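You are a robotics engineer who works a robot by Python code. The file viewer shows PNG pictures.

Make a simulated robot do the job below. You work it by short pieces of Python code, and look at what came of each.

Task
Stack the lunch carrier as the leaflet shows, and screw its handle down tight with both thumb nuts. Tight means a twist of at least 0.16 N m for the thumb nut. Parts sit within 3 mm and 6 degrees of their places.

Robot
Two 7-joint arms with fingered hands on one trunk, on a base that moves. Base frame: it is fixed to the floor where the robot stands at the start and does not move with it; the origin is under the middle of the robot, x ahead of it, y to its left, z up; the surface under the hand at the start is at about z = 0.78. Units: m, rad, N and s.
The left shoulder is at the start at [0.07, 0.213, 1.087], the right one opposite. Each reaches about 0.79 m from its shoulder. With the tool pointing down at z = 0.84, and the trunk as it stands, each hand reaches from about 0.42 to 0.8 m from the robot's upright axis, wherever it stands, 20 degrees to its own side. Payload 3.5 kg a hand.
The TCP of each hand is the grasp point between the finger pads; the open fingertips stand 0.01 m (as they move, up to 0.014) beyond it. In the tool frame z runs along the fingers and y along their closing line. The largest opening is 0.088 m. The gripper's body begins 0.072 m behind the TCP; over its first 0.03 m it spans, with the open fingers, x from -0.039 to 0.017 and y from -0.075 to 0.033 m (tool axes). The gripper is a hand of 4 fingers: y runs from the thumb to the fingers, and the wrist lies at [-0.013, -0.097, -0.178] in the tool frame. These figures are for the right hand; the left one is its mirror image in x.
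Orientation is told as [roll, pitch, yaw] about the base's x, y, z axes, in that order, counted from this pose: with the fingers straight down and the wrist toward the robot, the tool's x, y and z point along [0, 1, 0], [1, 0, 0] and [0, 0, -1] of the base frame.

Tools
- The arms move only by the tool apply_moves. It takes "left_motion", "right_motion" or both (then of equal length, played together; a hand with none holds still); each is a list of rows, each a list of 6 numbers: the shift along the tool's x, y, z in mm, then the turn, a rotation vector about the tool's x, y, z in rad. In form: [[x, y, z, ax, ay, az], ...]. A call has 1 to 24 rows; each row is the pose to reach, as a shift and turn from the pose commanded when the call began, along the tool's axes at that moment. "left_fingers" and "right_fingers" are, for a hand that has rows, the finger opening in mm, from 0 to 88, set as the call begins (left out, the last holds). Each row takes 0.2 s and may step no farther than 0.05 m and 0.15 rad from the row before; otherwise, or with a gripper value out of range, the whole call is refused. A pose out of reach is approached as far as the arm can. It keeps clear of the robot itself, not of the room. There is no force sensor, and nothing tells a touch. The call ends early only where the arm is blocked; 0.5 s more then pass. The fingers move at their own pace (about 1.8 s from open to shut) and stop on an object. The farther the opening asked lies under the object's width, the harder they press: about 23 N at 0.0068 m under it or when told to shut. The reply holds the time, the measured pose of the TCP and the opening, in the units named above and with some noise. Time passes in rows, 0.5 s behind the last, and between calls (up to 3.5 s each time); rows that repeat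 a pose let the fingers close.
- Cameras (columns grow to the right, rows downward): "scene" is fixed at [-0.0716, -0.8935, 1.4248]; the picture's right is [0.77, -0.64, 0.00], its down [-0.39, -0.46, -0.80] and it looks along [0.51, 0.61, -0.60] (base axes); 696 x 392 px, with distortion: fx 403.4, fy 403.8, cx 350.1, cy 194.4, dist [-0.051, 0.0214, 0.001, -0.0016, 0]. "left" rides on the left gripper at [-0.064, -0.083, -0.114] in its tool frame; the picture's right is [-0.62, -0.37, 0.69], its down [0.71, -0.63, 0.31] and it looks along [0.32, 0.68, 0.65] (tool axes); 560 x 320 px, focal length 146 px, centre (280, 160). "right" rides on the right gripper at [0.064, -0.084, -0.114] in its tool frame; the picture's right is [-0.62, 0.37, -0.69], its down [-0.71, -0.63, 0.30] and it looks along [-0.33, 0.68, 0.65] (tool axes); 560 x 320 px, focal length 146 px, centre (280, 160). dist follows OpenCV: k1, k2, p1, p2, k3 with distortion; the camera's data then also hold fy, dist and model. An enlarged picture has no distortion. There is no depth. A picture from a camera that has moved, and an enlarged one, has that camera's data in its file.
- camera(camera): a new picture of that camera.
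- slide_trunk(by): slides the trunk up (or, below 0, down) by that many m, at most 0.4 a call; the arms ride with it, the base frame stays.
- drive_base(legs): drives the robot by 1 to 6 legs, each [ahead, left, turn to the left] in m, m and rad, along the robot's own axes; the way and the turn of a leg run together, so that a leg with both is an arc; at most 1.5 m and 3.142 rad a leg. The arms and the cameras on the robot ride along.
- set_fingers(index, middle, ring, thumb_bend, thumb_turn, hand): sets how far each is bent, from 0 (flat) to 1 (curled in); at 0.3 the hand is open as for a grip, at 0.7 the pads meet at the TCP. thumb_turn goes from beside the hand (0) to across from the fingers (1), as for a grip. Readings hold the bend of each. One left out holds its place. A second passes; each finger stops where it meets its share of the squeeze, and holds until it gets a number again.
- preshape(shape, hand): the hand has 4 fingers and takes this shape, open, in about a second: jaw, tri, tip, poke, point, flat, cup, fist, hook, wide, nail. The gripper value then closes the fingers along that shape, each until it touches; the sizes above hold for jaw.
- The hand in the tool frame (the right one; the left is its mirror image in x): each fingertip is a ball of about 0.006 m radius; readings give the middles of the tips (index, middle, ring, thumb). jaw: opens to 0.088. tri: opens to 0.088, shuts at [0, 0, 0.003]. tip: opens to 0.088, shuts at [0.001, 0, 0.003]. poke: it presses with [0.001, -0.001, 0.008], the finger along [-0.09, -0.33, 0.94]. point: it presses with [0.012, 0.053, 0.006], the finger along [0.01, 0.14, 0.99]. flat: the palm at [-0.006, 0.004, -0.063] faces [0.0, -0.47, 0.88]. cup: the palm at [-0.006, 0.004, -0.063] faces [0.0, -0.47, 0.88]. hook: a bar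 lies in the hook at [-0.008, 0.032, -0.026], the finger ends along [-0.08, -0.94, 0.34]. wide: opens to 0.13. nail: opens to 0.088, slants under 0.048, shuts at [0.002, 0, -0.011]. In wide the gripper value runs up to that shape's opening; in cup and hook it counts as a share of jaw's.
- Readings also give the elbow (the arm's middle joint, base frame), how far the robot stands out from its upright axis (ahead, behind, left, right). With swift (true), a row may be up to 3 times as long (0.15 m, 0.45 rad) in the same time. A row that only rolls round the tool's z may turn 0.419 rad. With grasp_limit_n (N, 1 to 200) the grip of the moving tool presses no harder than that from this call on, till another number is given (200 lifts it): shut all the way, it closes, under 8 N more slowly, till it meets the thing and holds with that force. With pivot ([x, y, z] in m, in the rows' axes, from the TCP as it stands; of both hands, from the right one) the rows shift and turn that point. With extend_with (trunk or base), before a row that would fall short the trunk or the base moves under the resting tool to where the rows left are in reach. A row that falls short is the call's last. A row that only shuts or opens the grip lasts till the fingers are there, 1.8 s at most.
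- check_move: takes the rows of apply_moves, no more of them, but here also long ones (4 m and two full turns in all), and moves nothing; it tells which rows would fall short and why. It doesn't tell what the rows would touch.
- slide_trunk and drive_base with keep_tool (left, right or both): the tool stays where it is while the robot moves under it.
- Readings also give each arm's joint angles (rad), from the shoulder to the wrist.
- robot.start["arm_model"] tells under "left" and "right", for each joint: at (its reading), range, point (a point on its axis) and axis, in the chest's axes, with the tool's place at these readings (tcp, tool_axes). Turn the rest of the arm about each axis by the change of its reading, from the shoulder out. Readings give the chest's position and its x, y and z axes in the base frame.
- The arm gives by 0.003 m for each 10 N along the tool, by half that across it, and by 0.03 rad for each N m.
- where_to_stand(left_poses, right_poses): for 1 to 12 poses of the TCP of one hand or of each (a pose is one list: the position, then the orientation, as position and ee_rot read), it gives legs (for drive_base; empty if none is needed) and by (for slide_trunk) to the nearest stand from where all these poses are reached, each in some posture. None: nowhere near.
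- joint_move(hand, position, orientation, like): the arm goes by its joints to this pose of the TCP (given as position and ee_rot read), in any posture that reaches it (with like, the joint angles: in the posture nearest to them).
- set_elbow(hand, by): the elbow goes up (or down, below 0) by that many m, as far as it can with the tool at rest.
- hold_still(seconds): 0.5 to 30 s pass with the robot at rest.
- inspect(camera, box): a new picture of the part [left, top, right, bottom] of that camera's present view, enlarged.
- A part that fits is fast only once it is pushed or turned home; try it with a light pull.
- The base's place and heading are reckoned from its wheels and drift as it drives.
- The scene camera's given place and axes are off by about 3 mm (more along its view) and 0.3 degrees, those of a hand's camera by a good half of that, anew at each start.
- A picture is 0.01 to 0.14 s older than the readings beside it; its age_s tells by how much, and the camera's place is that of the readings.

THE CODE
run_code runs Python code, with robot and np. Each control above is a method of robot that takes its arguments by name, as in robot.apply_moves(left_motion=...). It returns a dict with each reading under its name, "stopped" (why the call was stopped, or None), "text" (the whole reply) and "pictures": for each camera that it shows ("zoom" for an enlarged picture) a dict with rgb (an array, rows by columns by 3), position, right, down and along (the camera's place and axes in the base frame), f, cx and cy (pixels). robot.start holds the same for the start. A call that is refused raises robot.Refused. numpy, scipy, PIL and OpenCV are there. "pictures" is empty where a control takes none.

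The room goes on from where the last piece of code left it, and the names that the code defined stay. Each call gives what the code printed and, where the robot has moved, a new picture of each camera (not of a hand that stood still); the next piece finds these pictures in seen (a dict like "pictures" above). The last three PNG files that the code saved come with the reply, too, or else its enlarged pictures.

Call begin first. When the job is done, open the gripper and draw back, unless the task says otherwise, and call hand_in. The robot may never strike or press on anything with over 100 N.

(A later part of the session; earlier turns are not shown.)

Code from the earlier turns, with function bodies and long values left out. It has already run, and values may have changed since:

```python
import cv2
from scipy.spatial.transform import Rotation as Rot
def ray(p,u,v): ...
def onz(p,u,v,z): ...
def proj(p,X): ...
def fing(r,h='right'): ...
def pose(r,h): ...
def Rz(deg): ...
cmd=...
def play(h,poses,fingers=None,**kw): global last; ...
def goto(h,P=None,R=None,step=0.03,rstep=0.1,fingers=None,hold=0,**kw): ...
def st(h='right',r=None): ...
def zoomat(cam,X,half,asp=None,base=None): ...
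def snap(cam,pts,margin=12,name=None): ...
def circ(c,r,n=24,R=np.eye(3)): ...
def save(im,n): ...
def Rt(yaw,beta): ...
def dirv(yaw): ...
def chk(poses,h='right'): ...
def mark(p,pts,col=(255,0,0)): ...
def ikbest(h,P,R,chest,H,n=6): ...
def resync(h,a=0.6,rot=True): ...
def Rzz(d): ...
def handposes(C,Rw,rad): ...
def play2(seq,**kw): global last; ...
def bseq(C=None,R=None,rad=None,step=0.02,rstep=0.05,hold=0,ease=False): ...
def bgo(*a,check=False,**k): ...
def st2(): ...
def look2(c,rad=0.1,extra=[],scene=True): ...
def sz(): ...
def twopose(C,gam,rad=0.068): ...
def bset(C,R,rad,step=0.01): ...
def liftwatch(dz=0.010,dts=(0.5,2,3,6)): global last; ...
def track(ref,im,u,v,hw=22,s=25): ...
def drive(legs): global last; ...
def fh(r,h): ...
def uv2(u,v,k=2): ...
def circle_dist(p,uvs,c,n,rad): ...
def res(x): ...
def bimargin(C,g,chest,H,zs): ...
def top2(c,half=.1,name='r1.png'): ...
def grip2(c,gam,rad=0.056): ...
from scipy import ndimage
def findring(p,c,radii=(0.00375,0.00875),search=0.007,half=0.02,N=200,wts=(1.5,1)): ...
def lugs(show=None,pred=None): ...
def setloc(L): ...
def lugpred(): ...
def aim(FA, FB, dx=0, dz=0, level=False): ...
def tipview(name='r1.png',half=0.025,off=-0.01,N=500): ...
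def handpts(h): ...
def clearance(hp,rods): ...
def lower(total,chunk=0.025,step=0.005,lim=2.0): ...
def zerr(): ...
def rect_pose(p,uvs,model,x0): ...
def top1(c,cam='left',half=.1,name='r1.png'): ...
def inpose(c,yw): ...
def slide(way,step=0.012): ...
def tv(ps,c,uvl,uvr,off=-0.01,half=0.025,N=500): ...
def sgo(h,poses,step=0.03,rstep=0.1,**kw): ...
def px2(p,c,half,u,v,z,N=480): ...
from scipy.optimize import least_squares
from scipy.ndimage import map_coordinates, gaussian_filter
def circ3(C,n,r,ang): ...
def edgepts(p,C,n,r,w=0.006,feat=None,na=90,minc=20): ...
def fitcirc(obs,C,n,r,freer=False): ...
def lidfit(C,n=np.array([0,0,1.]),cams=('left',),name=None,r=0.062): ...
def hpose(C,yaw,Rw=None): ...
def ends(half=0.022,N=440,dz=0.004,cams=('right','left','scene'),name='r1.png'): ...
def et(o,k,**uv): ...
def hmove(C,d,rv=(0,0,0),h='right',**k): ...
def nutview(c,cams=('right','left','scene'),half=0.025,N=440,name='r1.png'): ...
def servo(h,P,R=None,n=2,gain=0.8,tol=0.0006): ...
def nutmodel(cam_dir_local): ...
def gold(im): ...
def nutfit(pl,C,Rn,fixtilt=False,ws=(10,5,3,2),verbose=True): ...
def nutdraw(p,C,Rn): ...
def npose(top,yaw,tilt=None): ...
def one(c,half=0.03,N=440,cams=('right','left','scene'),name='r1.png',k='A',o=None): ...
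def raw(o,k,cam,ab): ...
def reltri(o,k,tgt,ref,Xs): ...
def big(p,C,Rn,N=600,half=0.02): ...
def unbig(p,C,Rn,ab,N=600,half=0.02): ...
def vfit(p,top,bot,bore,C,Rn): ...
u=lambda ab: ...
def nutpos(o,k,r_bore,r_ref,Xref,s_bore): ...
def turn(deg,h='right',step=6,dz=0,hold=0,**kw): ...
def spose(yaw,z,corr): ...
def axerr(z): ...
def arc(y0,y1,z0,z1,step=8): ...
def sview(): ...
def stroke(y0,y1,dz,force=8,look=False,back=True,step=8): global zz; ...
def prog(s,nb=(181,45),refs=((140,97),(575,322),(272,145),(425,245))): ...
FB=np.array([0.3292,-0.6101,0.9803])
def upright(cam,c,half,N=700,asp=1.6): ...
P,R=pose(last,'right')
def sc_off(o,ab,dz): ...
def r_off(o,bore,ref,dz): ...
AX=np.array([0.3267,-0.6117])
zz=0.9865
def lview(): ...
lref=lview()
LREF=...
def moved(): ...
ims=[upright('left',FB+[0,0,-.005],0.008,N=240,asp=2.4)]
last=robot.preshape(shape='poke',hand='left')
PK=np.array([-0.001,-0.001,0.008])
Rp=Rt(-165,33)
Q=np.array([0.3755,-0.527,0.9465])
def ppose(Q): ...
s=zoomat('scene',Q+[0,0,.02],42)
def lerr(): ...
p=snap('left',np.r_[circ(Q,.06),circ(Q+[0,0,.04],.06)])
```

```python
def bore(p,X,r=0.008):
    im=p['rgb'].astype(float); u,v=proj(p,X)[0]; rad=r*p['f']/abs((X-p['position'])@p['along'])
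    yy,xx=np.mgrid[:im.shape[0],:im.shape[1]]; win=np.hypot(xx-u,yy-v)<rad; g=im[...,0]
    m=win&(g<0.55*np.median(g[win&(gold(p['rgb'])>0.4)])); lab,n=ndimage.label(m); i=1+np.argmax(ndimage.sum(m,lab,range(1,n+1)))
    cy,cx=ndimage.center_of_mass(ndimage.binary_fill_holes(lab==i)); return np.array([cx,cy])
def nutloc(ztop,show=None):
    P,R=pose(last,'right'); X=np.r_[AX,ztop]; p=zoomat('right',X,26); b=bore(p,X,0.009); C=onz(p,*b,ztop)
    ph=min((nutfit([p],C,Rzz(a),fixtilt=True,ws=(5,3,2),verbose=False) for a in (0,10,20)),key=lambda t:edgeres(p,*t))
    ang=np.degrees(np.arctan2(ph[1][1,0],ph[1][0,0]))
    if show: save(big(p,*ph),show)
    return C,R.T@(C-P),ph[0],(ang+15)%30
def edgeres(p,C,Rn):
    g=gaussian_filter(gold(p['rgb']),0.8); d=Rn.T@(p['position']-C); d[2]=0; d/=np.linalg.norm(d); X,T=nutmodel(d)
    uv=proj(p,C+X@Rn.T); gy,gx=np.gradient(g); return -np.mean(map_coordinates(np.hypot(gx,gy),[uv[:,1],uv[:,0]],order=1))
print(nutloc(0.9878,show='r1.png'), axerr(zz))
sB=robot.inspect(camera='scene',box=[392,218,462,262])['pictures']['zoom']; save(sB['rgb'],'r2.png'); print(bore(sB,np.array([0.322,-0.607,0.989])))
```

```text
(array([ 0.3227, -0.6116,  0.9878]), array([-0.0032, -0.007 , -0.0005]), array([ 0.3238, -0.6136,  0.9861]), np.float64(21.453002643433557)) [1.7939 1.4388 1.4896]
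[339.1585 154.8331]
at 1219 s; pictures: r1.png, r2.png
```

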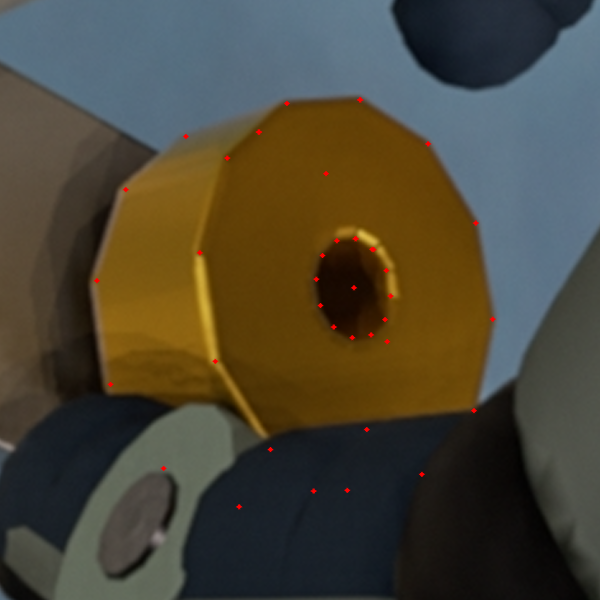

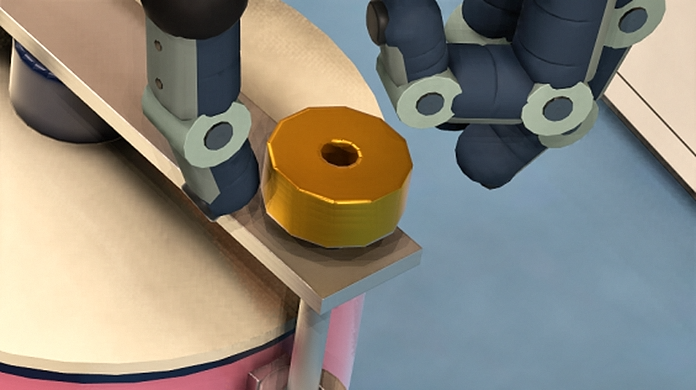

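```python
AX=np.array([0.3224,-0.6122]); corr=np.array([0.0010,0.0016,-0.0008])
def bview(): return robot.inspect(camera='scene',box=[392,218,462,262])['pictures']['zoom']
bref=sB['rgb']; XB=np.array([0.322,-0.607,0.989])
def lv2(): return robot.inspect(camera='left',box=[285,95,455,235])['pictures']['zoom']
lref2=lv2(); LR2=[tuple(np.round(proj(lref2,np.array(X))[0]).astype(int)) for X in ([0.341,-0.4674,0.931],[0.341,-0.4674,0.831])]; print(LR2)
def status():
    s=bview(); b=bore(s,XB); c=track(bref,s['rgb'],321,298,hw=16,s=25)[:2]; l=lv2()['rgb']; m=np.array([track(lref2['rgb'],l,u,v,hw=16,s=20)[:2] for u,v in LR2])
    C,loc,_,ph=nutloc(zz+0.002)
    print('    bore-corner',(b-c).round(1),'corner',c,'A moved',m.tolist(),'loc',(loc*1000).round(1),'flats %.1f'%ph,'lerr',lerr()); return max(abs(c).max()/5,abs(m).max()/2)
status()
for i in range(12):
    play('right',arc(-23,37,zz,zz)); stroke(37,-23,0.00014,back=False)
    if status()>2.5: print('STOP'); break
print(zz)
save(bview()['rgb'],'r2.png')
```

```text
[(np.int64(224), np.int64(110)), (np.int64(360), np.int64(228))]
    bore-corner [339.2 154.8] corner [0.01 0.01] A moved [[-0.01, -0.01], [0.02, -0.0]] loc [-3.2 -7.  -0.5] flats 21.6 lerr [1.2 0.3 5.8]
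t 1226 err [-0.5  1.6 -0.6] [1.3 1.  0.7] yaw -23.0 tips y [ 10.3  12.2 -20.7] [ 10.3  13.2 -19.9]
    bore-corner [339.4 155.6] corner [-1.03  2.24] A moved [[1.03, 0.83], [1.48, 0.92]] loc [-1.5 -1.7 -2.7] flats 25.7 lerr [0.7 0.4 5.6]
t 1233 err [-1.  -0.4 -0.4] [ 0.4 -0.2  0.9] yaw -23.3 tips y [ 10.3  12.  -21. ] [  9.7  12.9 -20.3]
    bore-corner [341.2 156.1] corner [-6.96  8.02] A moved [[-3.87, -1.93], [-5.67, -2.88]] loc [-1.1 -1.6 -2.5] flats 27.7 lerr [2.9 0.5 2.7]
STOP
0.9855199999999998
at 1236 s; pictures: scene, right, r2.png
```

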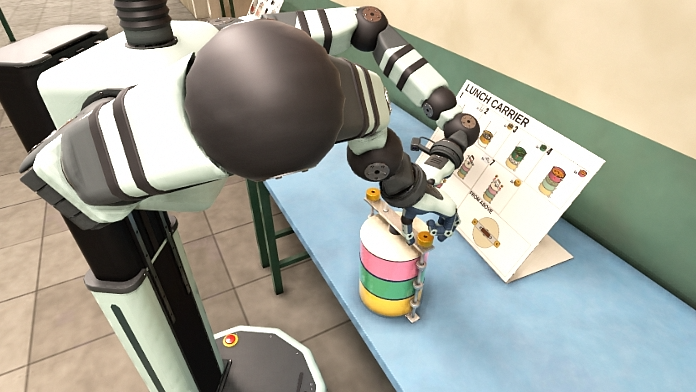

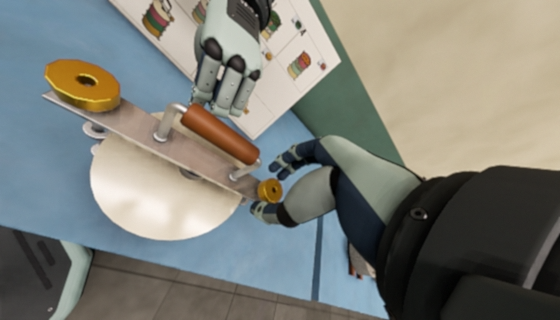

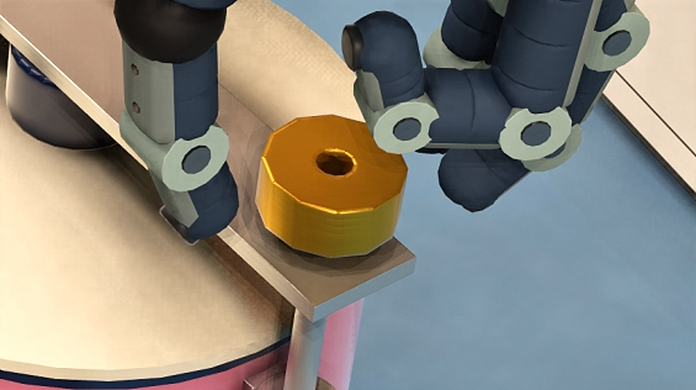

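```python
goto('left',cmd['left'][0]+[0,0,.008],step=0.003); goto('left',cmd['left'][0]+[0.05,0.01,.04],step=0.015)
play('right',arc(-23,25,zz,zz))
FA=np.array([0.339,-0.4674,0.981])
RA=Rz(-175)
wl=[(np.array([0.44,-0.49,1.05]),Rt(-170,10)),(np.array([0.345,-0.462,1.05]),RA)]
print(chk(wl+[(np.array([0.339,-0.467,0.985]),RA)],'left'))
sgo('left',wl[:1]); last=robot.preshape(shape='tri',hand='left')
sgo('left',wl[1:],fingers=42,step=0.02); goto('left',hold=2); fing(last,'left')
pp=nutview(np.array([0.339,-0.4674,0.9865]),cams=('left','right'))
```

```text
every row is in reach
left t 1241.1 P [0.4404, -0.4901, 1.0494] rpy [0.002, -0.173, -2.968] err mm [ 0.4 -0.1 -0.6] w 0.0 q [2.225, 0.48, 0.627, 1.538, 0.054, -1.255, -1.997] elb [0.494, -0.2178, 1.3319]
left t 1243.8 P [0.3455, -0.4632, 1.0482] rpy [-0.001, 0.003, -3.054] err mm [ 0.5 -1.2 -1.8] w 0.0409 q [2.423, 0.415, 0.695, 1.953, 0.161, -0.948, -1.946] elb [0.456, -0.2103, 1.3809]
tri 0.0417 [0.51, 0.51, 0.95, 0.5, 1.0] [[-0.007, 0.0267, 0.0034], [0.0073, 0.0268, 0.0027], [0.0202, -0.006, -0.0457], [0.0008, -0.0277, 0.0027]]
at 1245 s; pictures: scene, right, left, r1.png
```

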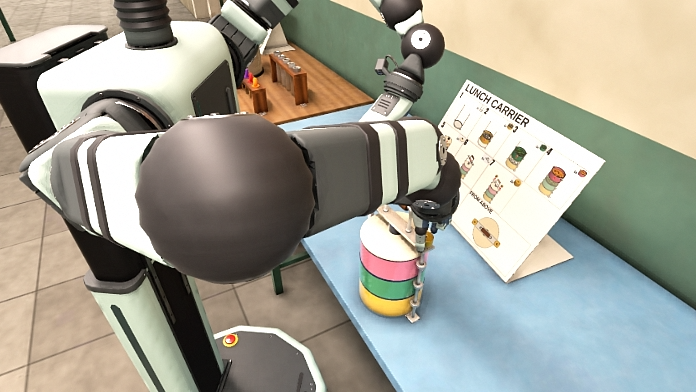

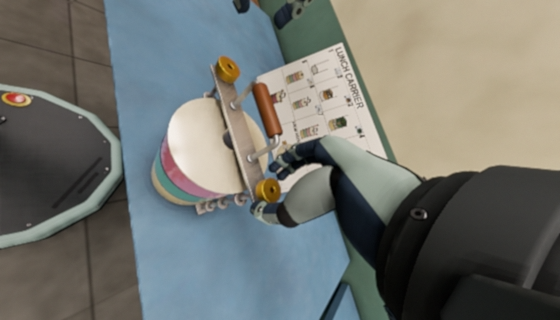

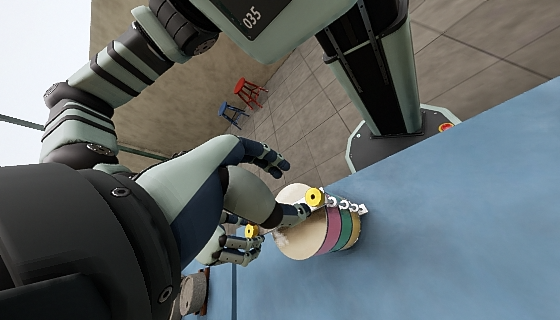

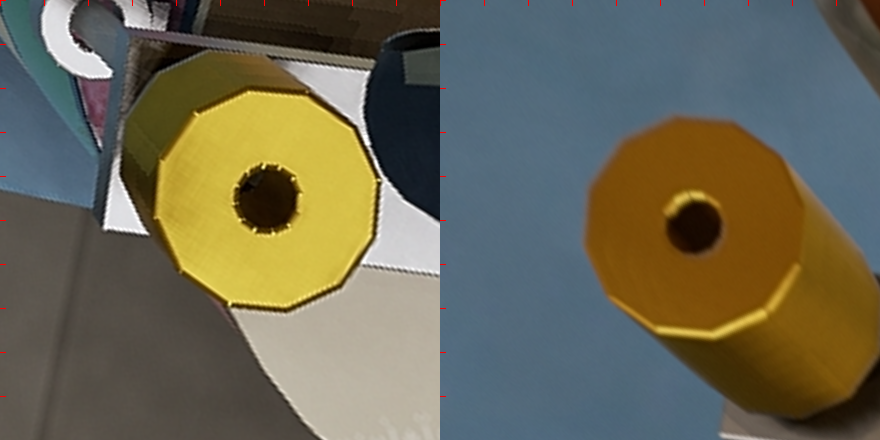

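```python
RA=Rz(-179); Pg=np.array([0.3405,-0.4724,0.9848])+RA@[0,0.002,0]
goto('left',Pg+[0,0.001,.022],RA,step=0.01,hold=1); servo('left',Pg+[0,0,.022])
goto('left',cmd['left'][0]-[0,0,.022],step=0.005,hold=1); st('left'); print(pose(last,'left')[0]-Pg)
P,R=pose(last,'left'); p0=zoomat('left',P,34)
goto('left',fingers=0,grasp_limit_n=14); goto('left',hold=1); fing(last,'left'); print(lerr())
p1=zoomat('left',P,34); save(np.vstack([p0['rgb'],p1['rgb']]),'r1.png')
play('right',arc(25,-10,zz,zz)); print(nutloc(zz+0.002),axerr(zz))
p=snap('right',np.r_[circ(FA,.06),circ(FA+[0,0,.05],.06)]); save(cv2.resize(p['rgb'],None,fx=1.6,fy=1.6,interpolation=cv2.INTER_CUBIC),'r2.png')
```

```text
servo left [-0.   0.1 -0.2]
left t 1248.8 P [0.3388, -0.4734, 0.9869] rpy [-0.003, 0.002, -3.119] err mm [ 1.7 -0.8  0.7] w 0.0417 q [2.271, 0.318, 0.661, 1.908, 0.141, -0.853, -2.058] elb [0.4649, -0.2564, 1.3522]
[ 0.0003 -0.001   0.0021]
tri 0.0186 [0.62, 0.64, 0.99, 0.59, 1.0] [[-0.0078, 0.0141, 0.0043], [0.0077, 0.0122, 0.003], [0.0212, -0.0066, -0.0521], [0.0002, -0.0174, 0.0022]]
[ 1.9 -0.8  0.7]
(array([ 0.3208, -0.6129,  0.9875]), array([-0.0013, -0.004 , -0.0017]), array([ 0.3215, -0.6135,  0.9873]), np.float64(27.76299367384305)) [0.4845 0.5742 0.2863]
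at 1253 s; pictures: scene, right, left, r1.png, r2.png
```

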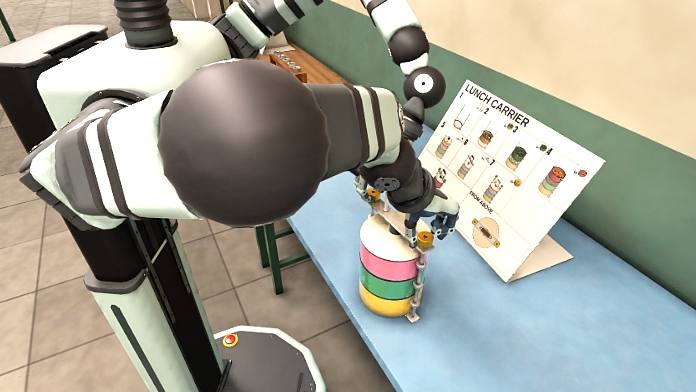

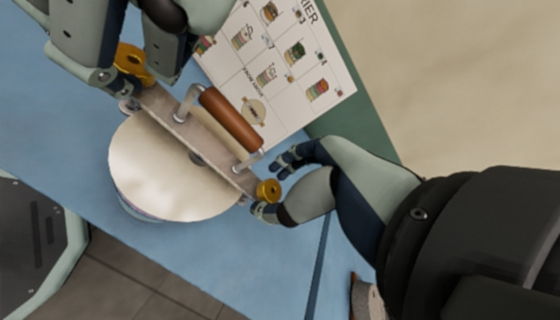

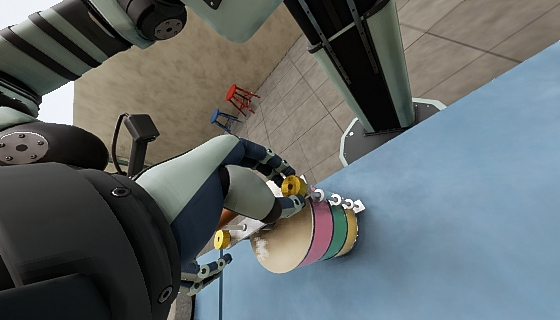

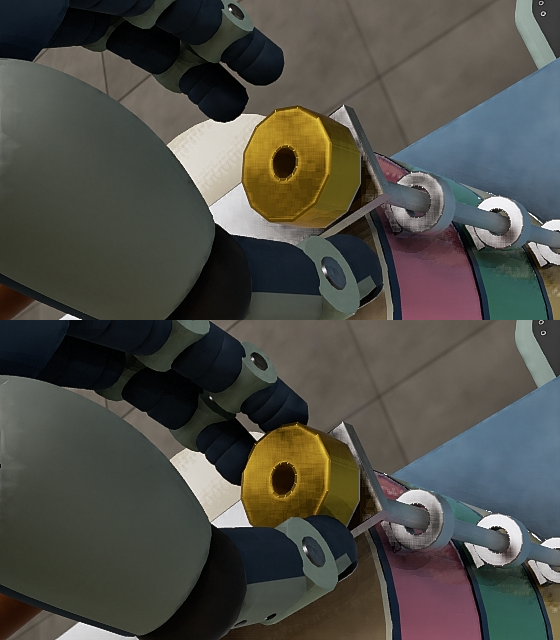

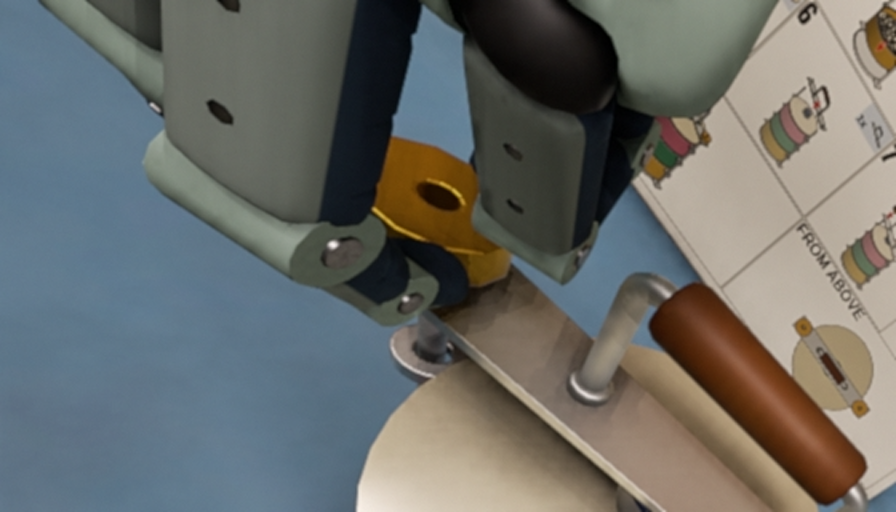

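```python
AX=np.array([0.3209,-0.6131]); nl=np.array([0.0,-0.0018,0])
play('right',arc(-10,-18,zz,zz))
sB=bview(); bref=sB['rgb']; save(bref,'r1.png'); print(bore(sB,XB))
def status():
    s=bview(); b=bore(s,XB); c=track(bref,s['rgb'],314,306,hw=16,s=28)[:2]
    C,loc,_,ph=nutloc(zz+0.002)
    print('    bore-corner',(b-c).round(1),'corner',c,'loc',(loc*1000).round(1),'flats %.1f'%ph,'lerr',lerr(),np.round(np.array(last['left_fingertips'])[[0,1,3],1]*1000,1)); return abs(c).max()/5.6
status()
for i in range(10):
    play('right',arc(-18,42,zz,zz)); stroke(42,-18,0.00014,back=False)
    if status()>3: print('STOP'); break
print(zz)
save(bview()['rgb'],'r2.png')
```

```text
[334.4715 163.6678]
    bore-corner [334.4 163.7] corner [-0.03  0.03] loc [-0.8 -1.7 -1. ] flats 27.4 lerr [ 2.  -0.7  0.6] [ 14.1  12.2 -17.4]
t 1260 err [-0.4  0.4 -0.8] [ 0.2 -0.7  0.1] yaw -18.0 tips y [ 10.8  13.5 -20.5] [ 11.9  13.7 -18.1]
    bore-corner [334.  164.3] corner [-0.12  0.07] loc [-0.  -2.3 -1.8] flats 28.5 lerr [ 1.9 -1.   0.7] [ 13.8  12.9 -17.8]
t 1267 err [-0.1  0.1  0.3] [ 0.7 -1.2  0.4] yaw -17.9 tips y [ 11.7  13.2 -21.1] [ 12.5  11.4 -21.6]
    bore-corner [334.1 165. ] corner [-3.22  1.1 ] loc [-1.2 -3.2 -1.6] flats 29.8 lerr [ 2.  -0.8  0.7] [ 13.4  13.1 -18.2]
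t 1274 err [-0.6 -0.  -0.6] [-0.4 -1.7 -0. ] yaw -18.0 tips y [ 12.2  12.6 -20.4] [ 12.7  13.  -20.4]
    bore-corner [334.2 165.4] corner [-3.46  1.27] loc [ 1.3 -2.7 -2.7] flats 4.8 lerr [ 1.9 -0.8  0.8] [ 13.4  11.8 -17.8]
t 1281 err [0.7 0.  0.5] [ 1.5 -0.6  0.6] yaw -18.3 tips y [ 10.1  13.5 -20.9] [ 10.1  12.8 -19.8]
    bore-corner [333.9 166.4] corner [-4.04  1.61] loc [-1.  -3.1 -1.5] flats 7.4 lerr [ 1.9 -0.6  0.6] [ 14.5  11.8 -17.4]
t 1288 err [-0.4  1.3  0.9] [-0.5  0.3  0.7] yaw -18.4 tips y [ 11.3  11.9 -20.8] [ 11.3  12.4 -19.5]
    bore-corner [334.4 167.3] corner [-5.03  1.37] loc [ 2.5 -3.  -2.3] flats 11.0 lerr [ 1.9 -0.7  0.6] [ 14.5  11.8 -17.9]
t 1296 err [-0.2  0.6  0.8] [ 0.1 -0.8  0.2] yaw -18.0 tips y [  9.9  11.8 -21.2] [  9.9  11.8 -20.7]
    bore-corner [333.9 167.6] corner [-4.88  1.83] loc [ 0.4 -3.7 -0.5] flats 14.0 lerr [ 2.1 -0.7  0.6] [ 14.1  13.9 -17.5]
t 1303 err [-0.4  0.1  0.6] [-1.2 -0.8  1. ] yaw -18.1 tips y [  9.9  12.1 -21. ] [  9.9  11.8 -20.1]
    bore-corner [333.8 168.1] corner [-6.1   2.74] loc [-0.1 -2.6 -1. ] flats 16.6 lerr [ 2.  -0.5  0.4] [ 14.2  13.4 -17.5]
t 1311 err [ 0.3 -0.1  1. ] [ 0.3 -1.1 -0.6] yaw -18.1 tips y [ 11.3  11.5 -22.6] [  9.9  10.6 -20.5]
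    bore-corner [334.3 169.1] corner [-9.55  4.8 ] loc [-1.6 -3.  -0.9] flats 18.5 lerr [ 1.9 -0.8  0.5] [ 13.9  13.8 -18.9]
t 1318 err [0.6 0.8 0.6] [ 0.3 -0.5  0.9] yaw -18.2 tips y [ 11.4  11.5 -22.4] [ 11.4  11.2 -21. ]
    bore-corner [334.2 169.6] corner [-9.59  4.81] loc [-0.5 -4.7 -2. ] flats 24.5 lerr [ 1.9 -0.8  0.5] [ 13.9  13.8 -18.9]
t 1326 err [-0.9  0.6  0.7] [ 0.8 -1.6  0.4] yaw -18.2 tips y [ 11.7  11.3 -20.5] [  9.7  11.3 -21.7]
    bore-corner [334.  170.3] corner [-9.62  4.81] loc [-0.3 -3.8 -1.7] flats 29.3 lerr [ 1.9 -0.7  0.5] [ 13.9  13.8 -18.9]
0.9841199999999996
at 1327 s; pictures: scene, right, r1.png, r2.png
```

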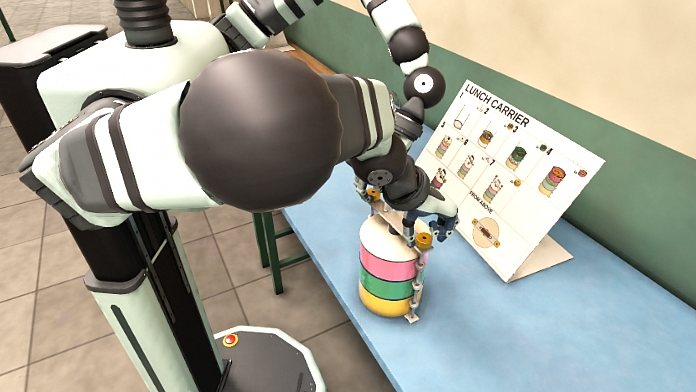

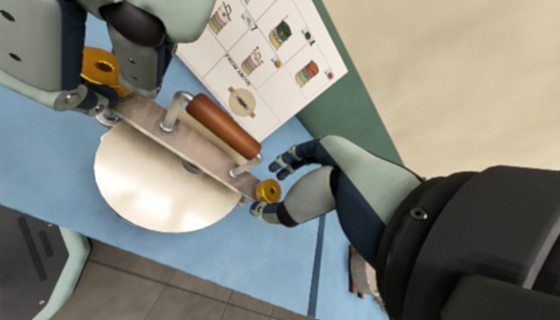

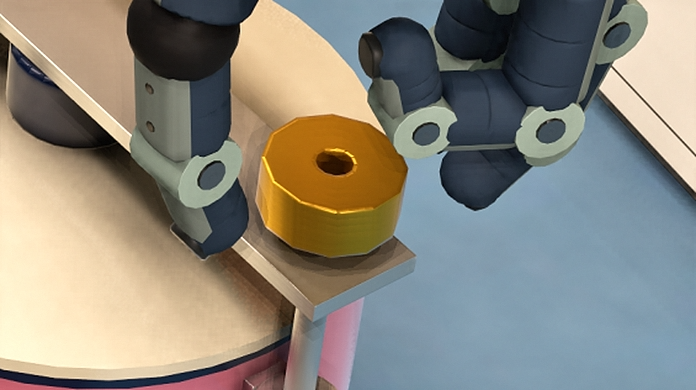

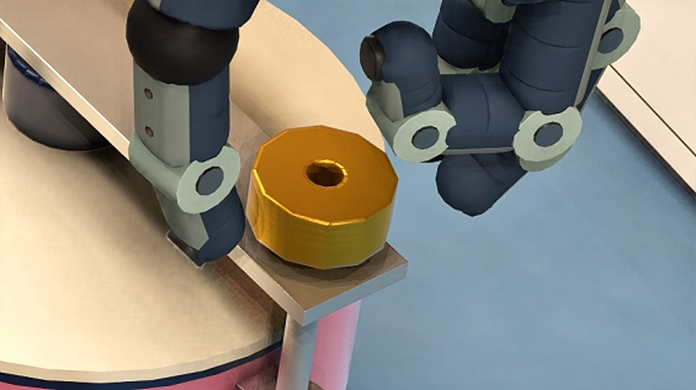

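```python
AX=AX+[-0.0018,-0.0003]
def status():
    s=bview(); b=bore(s,XB+[-0.002,0,-0.001]); c=track(bref,s['rgb'],314,306,hw=16,s=40)[:2]
    C,loc,_,ph=nutloc(zz+0.0015)
    print('    bore-corner',(b-c).round(1),'corner',c,'loc',(loc*1000).round(1),'flats %.1f'%ph,'lerr',lerr(),np.round(np.array(last['left_fingertips'])[[0,1,3],1]*1000,1)); return (b-c)[1],c,ph
y0,c0,ph0=status()
for i in range(10):
    play('right',arc(-18,42,zz,zz)); stroke(42,-18,0.00008,back=False)
    y1,c1,ph1=status(); dph=(ph1-ph0)%30
    if abs(c1-c0).max()>6 or not(0.3<dph<8): print('STOP',dph); break
    y0,c0,ph0=y1,c1,ph1
print(zz)
save(bview()['rgb'],'r2.png')
```

```text
bore-corner [334.  170.3] corner [-9.62  4.82] loc [-0.7 -3.4 -1.2] flats 29.6 lerr [ 1.9 -0.7  0.5] [ 13.9  13.8 -18.9]
t 1333 err [-0.4  0.7  0.8] [ 0.6 -0.   0.6] yaw -18.3 tips y [ 10.1  12.2 -20.1] [ 10.1  13.6 -20. ]
    bore-corner [333.7 171. ] corner [-9.54  4.71] loc [-1.3 -2.9 -2.6] flats 3.7 lerr [ 1.9 -0.7  0.6] [ 13.5  13.9 -18.9]
t 1339 err [0.6 1.6 1. ] [ 1.6 -1.  -0.2] yaw -18.3 tips y [ 11.1  11.9 -21.9] [  9.6  11.9 -20.1]
    bore-corner [333.7 171.6] corner [-10.01   5.09] loc [-0.6 -1.4 -1.5] flats 6.3 lerr [ 1.9 -0.7  0.7] [ 13.5  13.9 -18.9]
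t 1346 err [-1.1  0.4  1.1] [1.3 0.6 0.4] yaw -18.0 tips y [ 12.   12.3 -21.3] [ 11.2  13.7 -19.6]
    bore-corner [333.8 172.2] corner [-10.17   5.17] loc [ 0.  -3.7 -1.5] flats 11.1 lerr [ 1.8 -0.6  0.8] [ 14.1  12.7 -18.9]
t 1354 err [0.4 1.  1.2] [ 0.7 -1.4  1.8] yaw -18.2 tips y [ 12.3  13.1 -22.1] [ 11.2  11.9 -20.3]
    bore-corner [333.6 172.9] corner [-10.28   5.23] loc [-0.1 -3.9 -0.3] flats 13.7 lerr [ 1.7 -0.6  0.9] [ 13.6  12.6 -18.9]
t 1360 err [0.5 1.  0.1] [ 1.6 -0.1  0.6] yaw -17.9 tips y [ 11.7  12.9 -22. ] [ 10.3  12.6 -19.3]
    bore-corner [333.5 173.6] corner [-10.32   5.28] loc [ 1.2 -3.  -0.7] flats 17.1 lerr [ 1.5 -0.8  0.9] [ 12.6  12.5 -18.5]
t 1368 err [1.  0.2 0.1] [ 0.5 -0.6  0.3] yaw -18.2 tips y [ 11.1  11.8 -21.9] [  9.7  12.4 -20.5]
    bore-corner [333.5 174.1] corner [-13.93   6.93] loc [-0.1 -3.5 -0.6] flats 19.2 lerr [ 1.8 -0.8  0.7] [ 14.1  12.5 -18.4]
t 1375 err [ 0.4 -0.9  0.7] [ 1.7 -0.3 -0.2] yaw -18.2 tips y [ 12.2  12.3 -21.5] [ 11.   12.3 -21.1]
    bore-corner [333.6 174.9] corner [-13.8    6.84] loc [ 0.5 -2.5 -0.7] flats 24.9 lerr [ 1.6 -0.6  0.7] [ 13.8  12.5 -18.6]
t 1382 err [1.1 0.8 0.6] [ 2.5  1.  -1.1] yaw -18.0 tips y [  9.3  10.6 -21.7] [  6.6  12.1 -21.7]
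    bore-corner [334.  174.8] corner [-14.29   8.34] loc [ 0.8 -4.1 -1.8] flats 6.6 lerr [ 2.  -1.   0.8] [ 14.5  13.9 -18.6]
STOP 11.641510708087345
0.9834799999999998
at 1384 s; pictures: scene, r2.png
```

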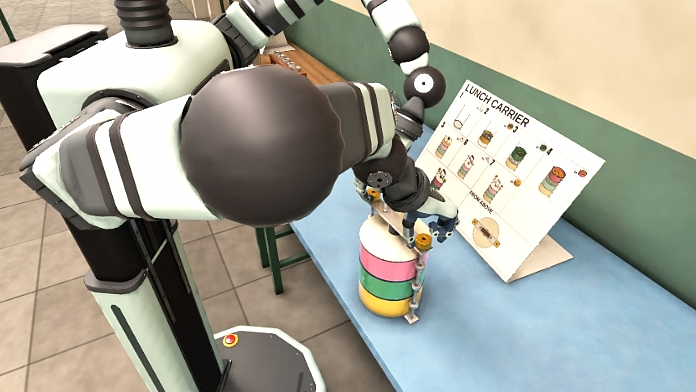

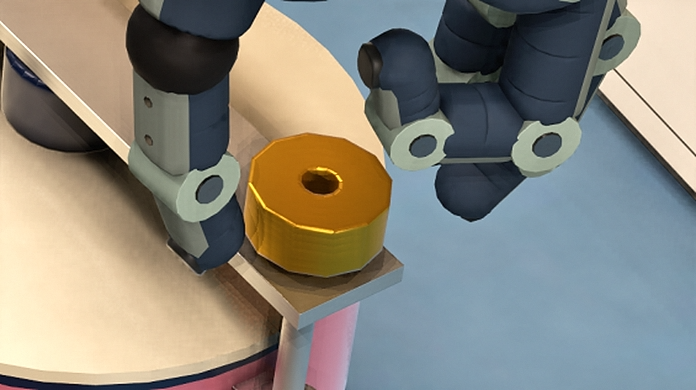

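```python
def wide(cam='right'):
    return [robot.inspect(camera=cam,box=b)['pictures']['zoom'] for b in ([0,0,280,160],[0,160,280,320],[280,0,560,160],[200,180,445,320])]
def depthpt(p,u,v):
    o,d=ray(p,u,v)
    if d[2]>-0.05: return None
    X=o+d*(0.78-o[2])/d[2]
    if 0.355+0.207*X[1]<X[0]<0.55+0.0*X[1] and -0.95<X[1]<0.1: return X      # table top in front of the leaflet
    if X[0]<0.33+0.207*X[1]: return o+d*(0-o[2])/d[2]                          # floor
    return None
save(np.vstack([np.hstack([w['rgb'] for w in wide()[:2]]),np.hstack([w['rgb'] for w in wide()[2:]])]),'r1.png')
print(last['text'])
```

```text
time: 1384.1
left_position: [0.3391, -0.4736, 0.987]
left_ee_rot: [-0.002, 0.001, -3.119]
left_width: 0.0179
left_shape: tri
left_bend: [0.63, 0.64, 1.0, 0.59, 1.0]
left_fingertips: [[-0.0081, 0.0145, 0.0033], [0.0068, 0.0139, 0.0026], [0.0208, -0.0025, -0.0555], [-0.0006, -0.0186, 0.0025]]
left_joint angles: [2.269, 0.316, 0.66, 1.908, 0.141, -0.848, -2.059]
left_elbow: [0.464, -0.2563, 1.3552]
right_position: [0.3217, -0.6144, 0.9832]
right_ee_rot: [0.003, -0.001, -0.316]
right_width: 0.0364
right_shape: tri
right_bend: [0.53, 0.53, 0.95, 0.53, 1.0]
right_fingertips: [[0.0079, 0.0246, 0.0041], [-0.0066, 0.0239, 0.004], [-0.0211, -0.0063, -0.0465], [0.0002, -0.0252, 0.0031]]
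right_joint angles: [2.087, 0.555, 1.096, 2.182, 0.878, 0.333, -0.478]
right_elbow: [0.0176, -0.7065, 1.3082]
right joints allow a turn about the tool's z of: [1.571, -2.967]
trunk travel left (down, up): [-0.75, 0.09]
robot x, y, heading: [0.0468, -0.2436, -0.786]
stands out: [0.512, 0.265, 0.357, 0.417]
chest position: [0.0481, -0.2473, 1.1866]
chest axes: [[0.7073, -0.7069, -0.0039], [0.7069, 0.7073, 0.0001], [0.0027, -0.0028, 1.0]]
at 1384 s; pictures: r1.png
```

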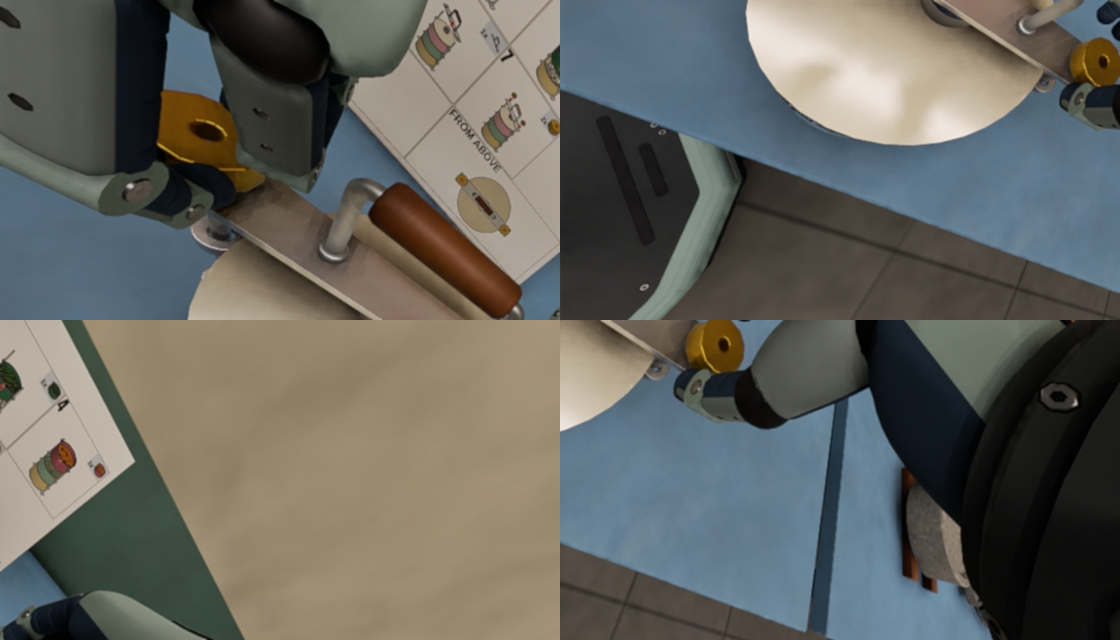

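```python
LP0=np.array([0.653,-0.287,0.78]); Lu=np.array([-0.271,-0.962,0]); Lv=np.array([0.159,-0.045,0.256]); Lv/=np.linalg.norm(Lv); Ln=np.cross(Lu,Lv)
def segdist(o,d,a,b):
    s=np.linspace(0,1,12)[:,None]; X=a*(1-s)+b*s-o; t=np.maximum(0,X@d); return np.linalg.norm(X-t[:,None]*d,axis=1).min()
def bgpt(p,u,v,praw):
    o,d=ray(p,u,v); ur,vr=proj(praw,o+d)[0]
    if ur>243 and vr>122 and (vr<232 or ur>368): return None
    if segdist(o,d,np.array([0.33,-0.543,0.78]),np.array([0.33,-0.543,0.97]))<0.09: return None
    Pl,Rl=pose(last,'left')
    if segdist(o,d,Pl,Pl+Rl@[0.01,-0.05,-0.15])<0.06 or segdist(o,d,Pl+Rl@[0.01,-0.05,-0.15],np.array(last['left_elbow']))<0.09: return None
    t=(LP0-o)@Ln/(d@Ln); X=o+t*d
    if t>0 and -0.01<(X-LP0)@Lu<0.43 and -0.01<(X-LP0)@Lv<0.32: return X
    if d[2]>-0.1: return None
    X=o+d*(0.78-o[2])/d[2]
    if X[0]>0.345+0.207*X[1]: return X if X[0]<0.8 else None
    X=o+d*(0.25-o[2])/d[2]
    if np.linalg.norm(X[:2]-last['robot x, y, heading'][:2])<0.28: return X
    return o+d*(0-o[2])/d[2]
GB=([0,0,280,160],[0,160,280,320],[140,0,420,160],[200,160,480,320])
def gsnap():
    praw=robot.camera(camera='right')['pictures']['right']
    return praw,[robot.inspect(camera='right',box=b)['pictures']['zoom'] for b in GB],pose(last,'right')
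def gdiff(g0,g1):
    D=[]; P0=g0[2][0]
    for a,b in zip(g0[1],g1[1]):
        A,Bm=[cv2.cvtColor(x['rgb'],cv2.COLOR_RGB2GRAY) for x in (a,b)]
        f=cv2.goodFeaturesToTrack(cv2.GaussianBlur(A,(0,0),1),150,0.003,10,blockSize=7)
        X=[bgpt(a,*q[0],g0[0]) for q in f]; k=[i for i,x in enumerate(X) if x is not None]
        if not k: continue
        f=f[k]; q,stt,er=cv2.calcOpticalFlowPyrLK(A,Bm,f,None,winSize=(21,21),maxLevel=2); ok=stt[:,0]==1
        D.append((a,np.array([X[i] for i in k])[ok],q[ok,0]))
    def res(x):
        Rm=Rot.from_rotvec(x[3:]).as_matrix()
        return np.concatenate([(proj(a,(X-P0-x[:3])@Rm+P0)-q).ravel() for a,X,q in D])
    s=least_squares(res,np.zeros(6),loss='cauchy',f_scale=0.15,x_scale=[.001]*3+[.003]*3)
    print('   hand moved mm',(s.x[:3]*1000).round(2),'turn mrad',(s.x[3:]*1000).round(1),'n',len(s.fun)//2,'res %.2f'%np.median(abs(s.fun)))
    return s.x
g0=gsnap(); last=robot.hold_still(seconds=1); g1=gsnap(); gdiff(g0,g1)
turn(-1); g2=gsnap(); gdiff(g1,g2); turn(-1); g3=gsnap(); gdiff(g2,g3);  turn(0.3); g4=gsnap(); gdiff(g3,g4); turn(0.3); g5=gsnap(); gdiff(g4,g5);
```

```text
hand moved mm [ 0.46 -0.08  0.11] turn mrad [0.7 0.7 0.9] n 75 res 0.24
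   hand moved mm [-0.85  0.64 -1.22] turn mrad [  2.    1.1 -15. ] n 78 res 0.20
   hand moved mm [ 0.88  0.13 -0.36] turn mrad [ -6.4   6.2 -19.1] n 82 res 0.24
   hand moved mm [-0.25 -0.24  0.39] turn mrad [0.6 0.  1.1] n 77 res 0.21
   hand moved mm [-0.21  0.47 -0.19] turn mrad [-0.3  0.2  4.1] n 77 res 0.19
at 1387 s; pictures: scene, 2281_zoom.png, 2282_zoom.png, 2283_zoom.png
```

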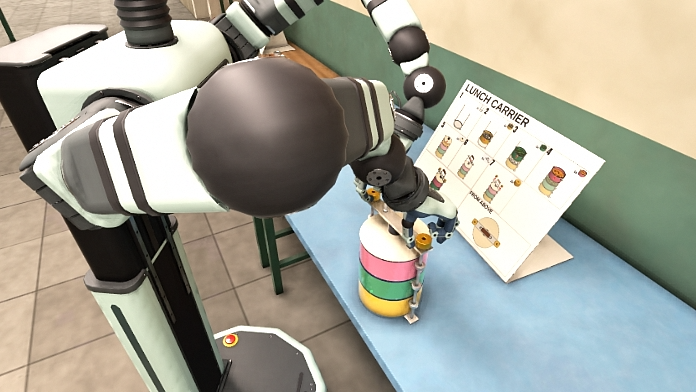

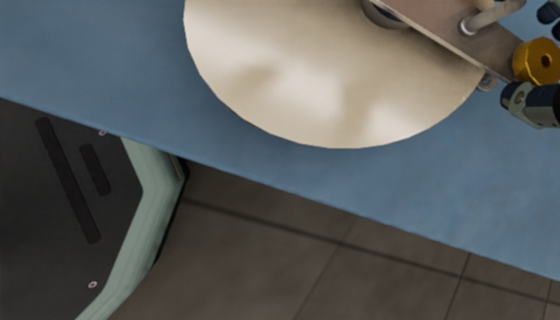

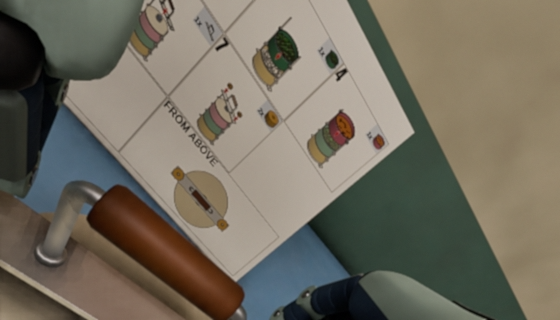

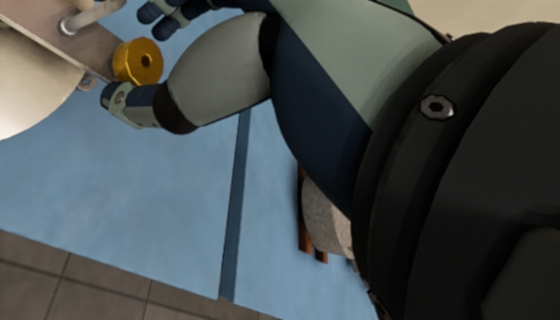

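```python
goto('left',fingers=0,grasp_limit_n=200); fing(last,'left')
AX=np.array([0.3188,-0.6137])
def tight(y0,ys,force,free=True):
    G={}
    if free:
        play('right',arc(np.degrees(last['right_ee_rot'][2]),y0,zz,zz)); y=y0
        for y1 in ys: play('right',arc(y,y1,zz,zz,step=3)+[spose(y1,zz,corr)]); G[y1]=gsnap(); y=y1
    play('right',arc(np.degrees(last['right_ee_rot'][2]),y0,zz,zz)); print('open: flats %.1f'%nutloc(zz+ZT)[3])
    goto('right',fingers=0,grasp_limit_n=force); goto('right',hold=1); y=y0; ims=[]
    def log(y):
        t=np.array(last['right_fingertips'])[[0,1,3]]*1000; C,loc,_,ph=nutloc(zz+ZT)
        print('yaw',y,'read %.2f'%np.degrees(last['right_ee_rot'][2]),'flats %.1f'%ph,'loc',(loc*1000).round(1),'tips x',t[:,0].round(1),'y',t[:,1].round(1),'z',t[:,2].round(1),'err',axerr(zz).round(1),'L',lerr())
        P,R=pose(last,'right'); ims.append(cv2.resize(robot.inspect(camera='right',box=[232,160,312,222])['pictures']['zoom']['rgb'],None,fx=0.8,fy=0.8))
    log(y)
    for y1 in ys:
        play('right',arc(y,y1,zz,zz,step=3)+[spose(y1,zz,corr)]); y=y1; log(y)
        g=gsnap()
        if free: gdiff(G[y1],g)
    goto('right',fingers=36); print('released'); gdiff(g,gsnap()); print('open: flats %.1f'%nutloc(zz+ZT)[3])
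    ims+= [0*ims[0]]*(-len(ims)%3); save(np.vstack([np.hstack(ims[i:i+3]) for i in range(0,len(ims),3)]),'r1.png')
ZT=0.0015
tight(36,(30,22,14,6,-2),14)
save(bview()['rgb'],'r2.png')
```

```text
tri 0.0158 [0.63, 0.64, 1.0, 0.59, 1.0] [[-0.0078, 0.0125, 0.0028], [0.0081, 0.0131, 0.0034], [0.0208, -0.0025, -0.0555], [0.0008, -0.017, 0.002]]
open: flats 7.5
yaw 36 read 35.98 flats 7.5 loc [ 2.2 -3.8 -1.7] tips x [ 8.1 -6.5  0.2] y [ 11.3  10.1 -21.1] z [4.2 3.9 2.2] err [ 0.9 -0.5 -0.2] L [ 1.6 -0.9  0.9]
yaw 30 read 30.02 flats 8.1 loc [ 1.8 -3.4 -1.9] tips x [ 7.4 -5.8 -1.4] y [ 10.2  11.5 -21.5] z [3.9 3.7 2.3] err [ 0.6 -0.  -0.4] L [ 1.7 -0.8  0.9]
   hand moved mm [ 0.21 -0.17  0.91] turn mrad [ 0.8 -0.8  7.8] n 85 res 0.26
yaw 22 read 22.23 flats 6.4 loc [ 3.  -4.5 -1.7] tips x [ 8.1 -8.1 -2.6] y [  9.9  10.6 -20. ] z [2.4 3.  2.3] err [-0.5  0.  -0.2] L [ 1.7 -0.8  0.8]
   hand moved mm [ 0.18  0.91 -0.1 ] turn mrad [ 0.  -1.9 -1.5] n 98 res 0.20
yaw 14 read 14.55 flats 2.1 loc [ 0.1 -3.6 -1.5] tips x [ 7.1 -8.1 -2.6] y [  9.7  10.6 -20. ] z [2.9 3.  2.3] err [0.7 0.6 0. ] L [ 1.6 -1.1  0.9]
   hand moved mm [0.54 0.76 0.42] turn mrad [2.6 2.7 9. ] n 89 res 0.65
yaw 6 read 6.47 flats 27.7 loc [ 0.8 -2.3 -1.1] tips x [ 7.4 -8.1 -2.6] y [ 10.4  10.6 -20. ] z [4.5 3.  2.3] err [ 0.2 -0.3  0.4] L [ 1.6 -1.2  0.9]
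   hand moved mm [0.21 0.39 0.86] turn mrad [-5.6 -0.7 14.6] n 83 res 0.52
Traceback (most recent call last):
  File "code187", line 8, in nutloc
    ph=min((nutfit([p],C,Rzz(a),fixtilt=True,ws=(5,3,2),verbose=False) for a in (0,10,20)),key=lambda t:edgeres(p,*t))
  File "code187", line 8, in <genexpr>
    ph=min((nutfit([p],C,Rzz(a),fixtilt=True,ws=(5,3,2),verbose=False) for a in (0,10,20)),key=lambda t:edgeres(p,*t))
            ~~~~~~^^^^^^^^^^^^^^^^^^^^^^^^^^^^^^^^^^^^^^^^^^^^^^^^^^^^
  File "code153", line 30, in nutfit
    s=least_squares(res,np.zeros(6),loss='cauchy',f_scale=0.12,x_scale=[.001]*3+[.05]*3)
  File "code153", line 29, in res
    return np.concatenate([((proj(p,C+x[:3]+X@Rr.T)-tg)*nn).sum(1)/sc*0.2 for p,X,tg,nn,sc in data]+[x[3:5]*0.5])
                             ~~~~~~~~~~~~~~~~~~~~~~^~~
ValueError: operands could not be broadcast together with shapes (0,2) (0,)
at 1404 s; pictures: scene, right, left, 2359_zoom.png, 2360_zoom.png, 2363_zoom.png
```

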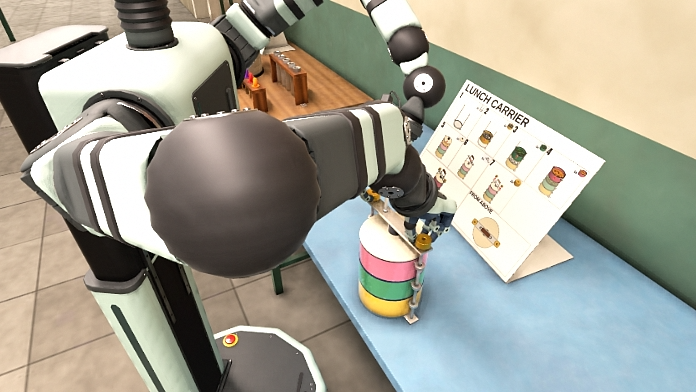

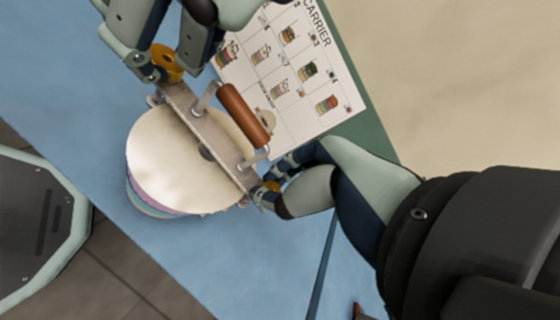

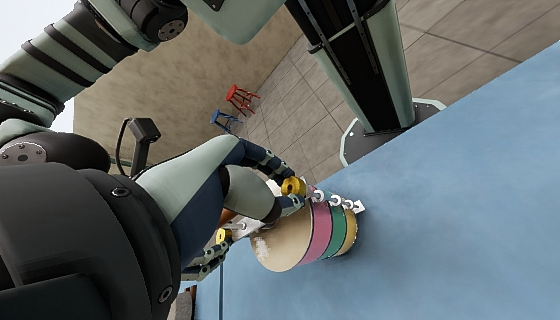

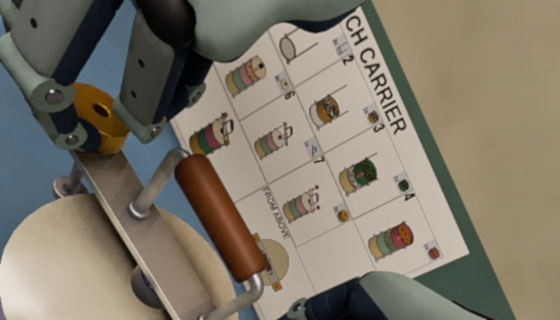

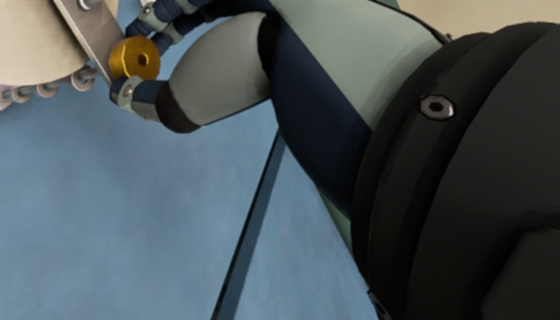

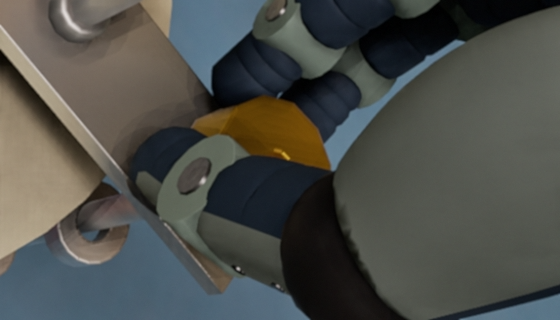

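```python
st('right'); fing(last,'right'); fing(last,'left')
a=bview()['rgb']
goto('right',fingers=36); goto('right',hold=1); fing(last,'right'); print(lerr())
print(nutloc(zz+ZT,show='r1.png'))
play('right',arc(-2,-18,zz,zz)); status()
save(np.vstack([a,bview()['rgb']]),'r2.png')
```

```text
right t 1404.1 P [0.3213, -0.611, 0.9839] rpy [0.006, -0.001, -0.035] err mm [-0.3  1.2  1.2] w 0.0128 q [2.066, 0.656, 1.086, 2.143, 0.721, 0.185, -0.873] elb [-0.0078, -0.7147, 1.2896]
tri 0.0128 [0.7, 0.65, 1.0, 0.61, 0.95] [[0.0069, 0.0073, 0.0024], [-0.0076, 0.0105, 0.0039], [-0.0214, -0.0042, -0.0551], [0.009, -0.0152, 0.0019]]
tri 0.0145 [0.63, 0.63, 1.0, 0.6, 1.0] [[-0.0057, 0.0132, 0.003], [0.0062, 0.0134, 0.0027], [0.0208, -0.0025, -0.0555], [-0.0004, -0.0171, 0.0023]]
tri 0.0364 [0.53, 0.54, 0.95, 0.54, 1.0] [[0.0069, 0.0242, 0.0031], [-0.007, 0.0245, 0.0033], [-0.0208, -0.0063, -0.0473], [0.0003, -0.0246, 0.0029]]
[ 1.6 -0.9  0.9]
(array([ 0.3158, -0.6137,  0.985 ]), array([-0.0004, -0.0042, -0.0016]), array([ 0.3175, -0.6152,  0.9834]), np.float64(27.703126273039857))
    bore-corner [334.1 174.7] corner [-16.9  10.8] loc [ 0.3 -5.4 -1.1] flats 27.1 lerr [ 1.7 -0.8  0.9] [ 13.   13.  -16.2]
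at 1407 s; pictures: scene, right, r1.png, r2.png
```

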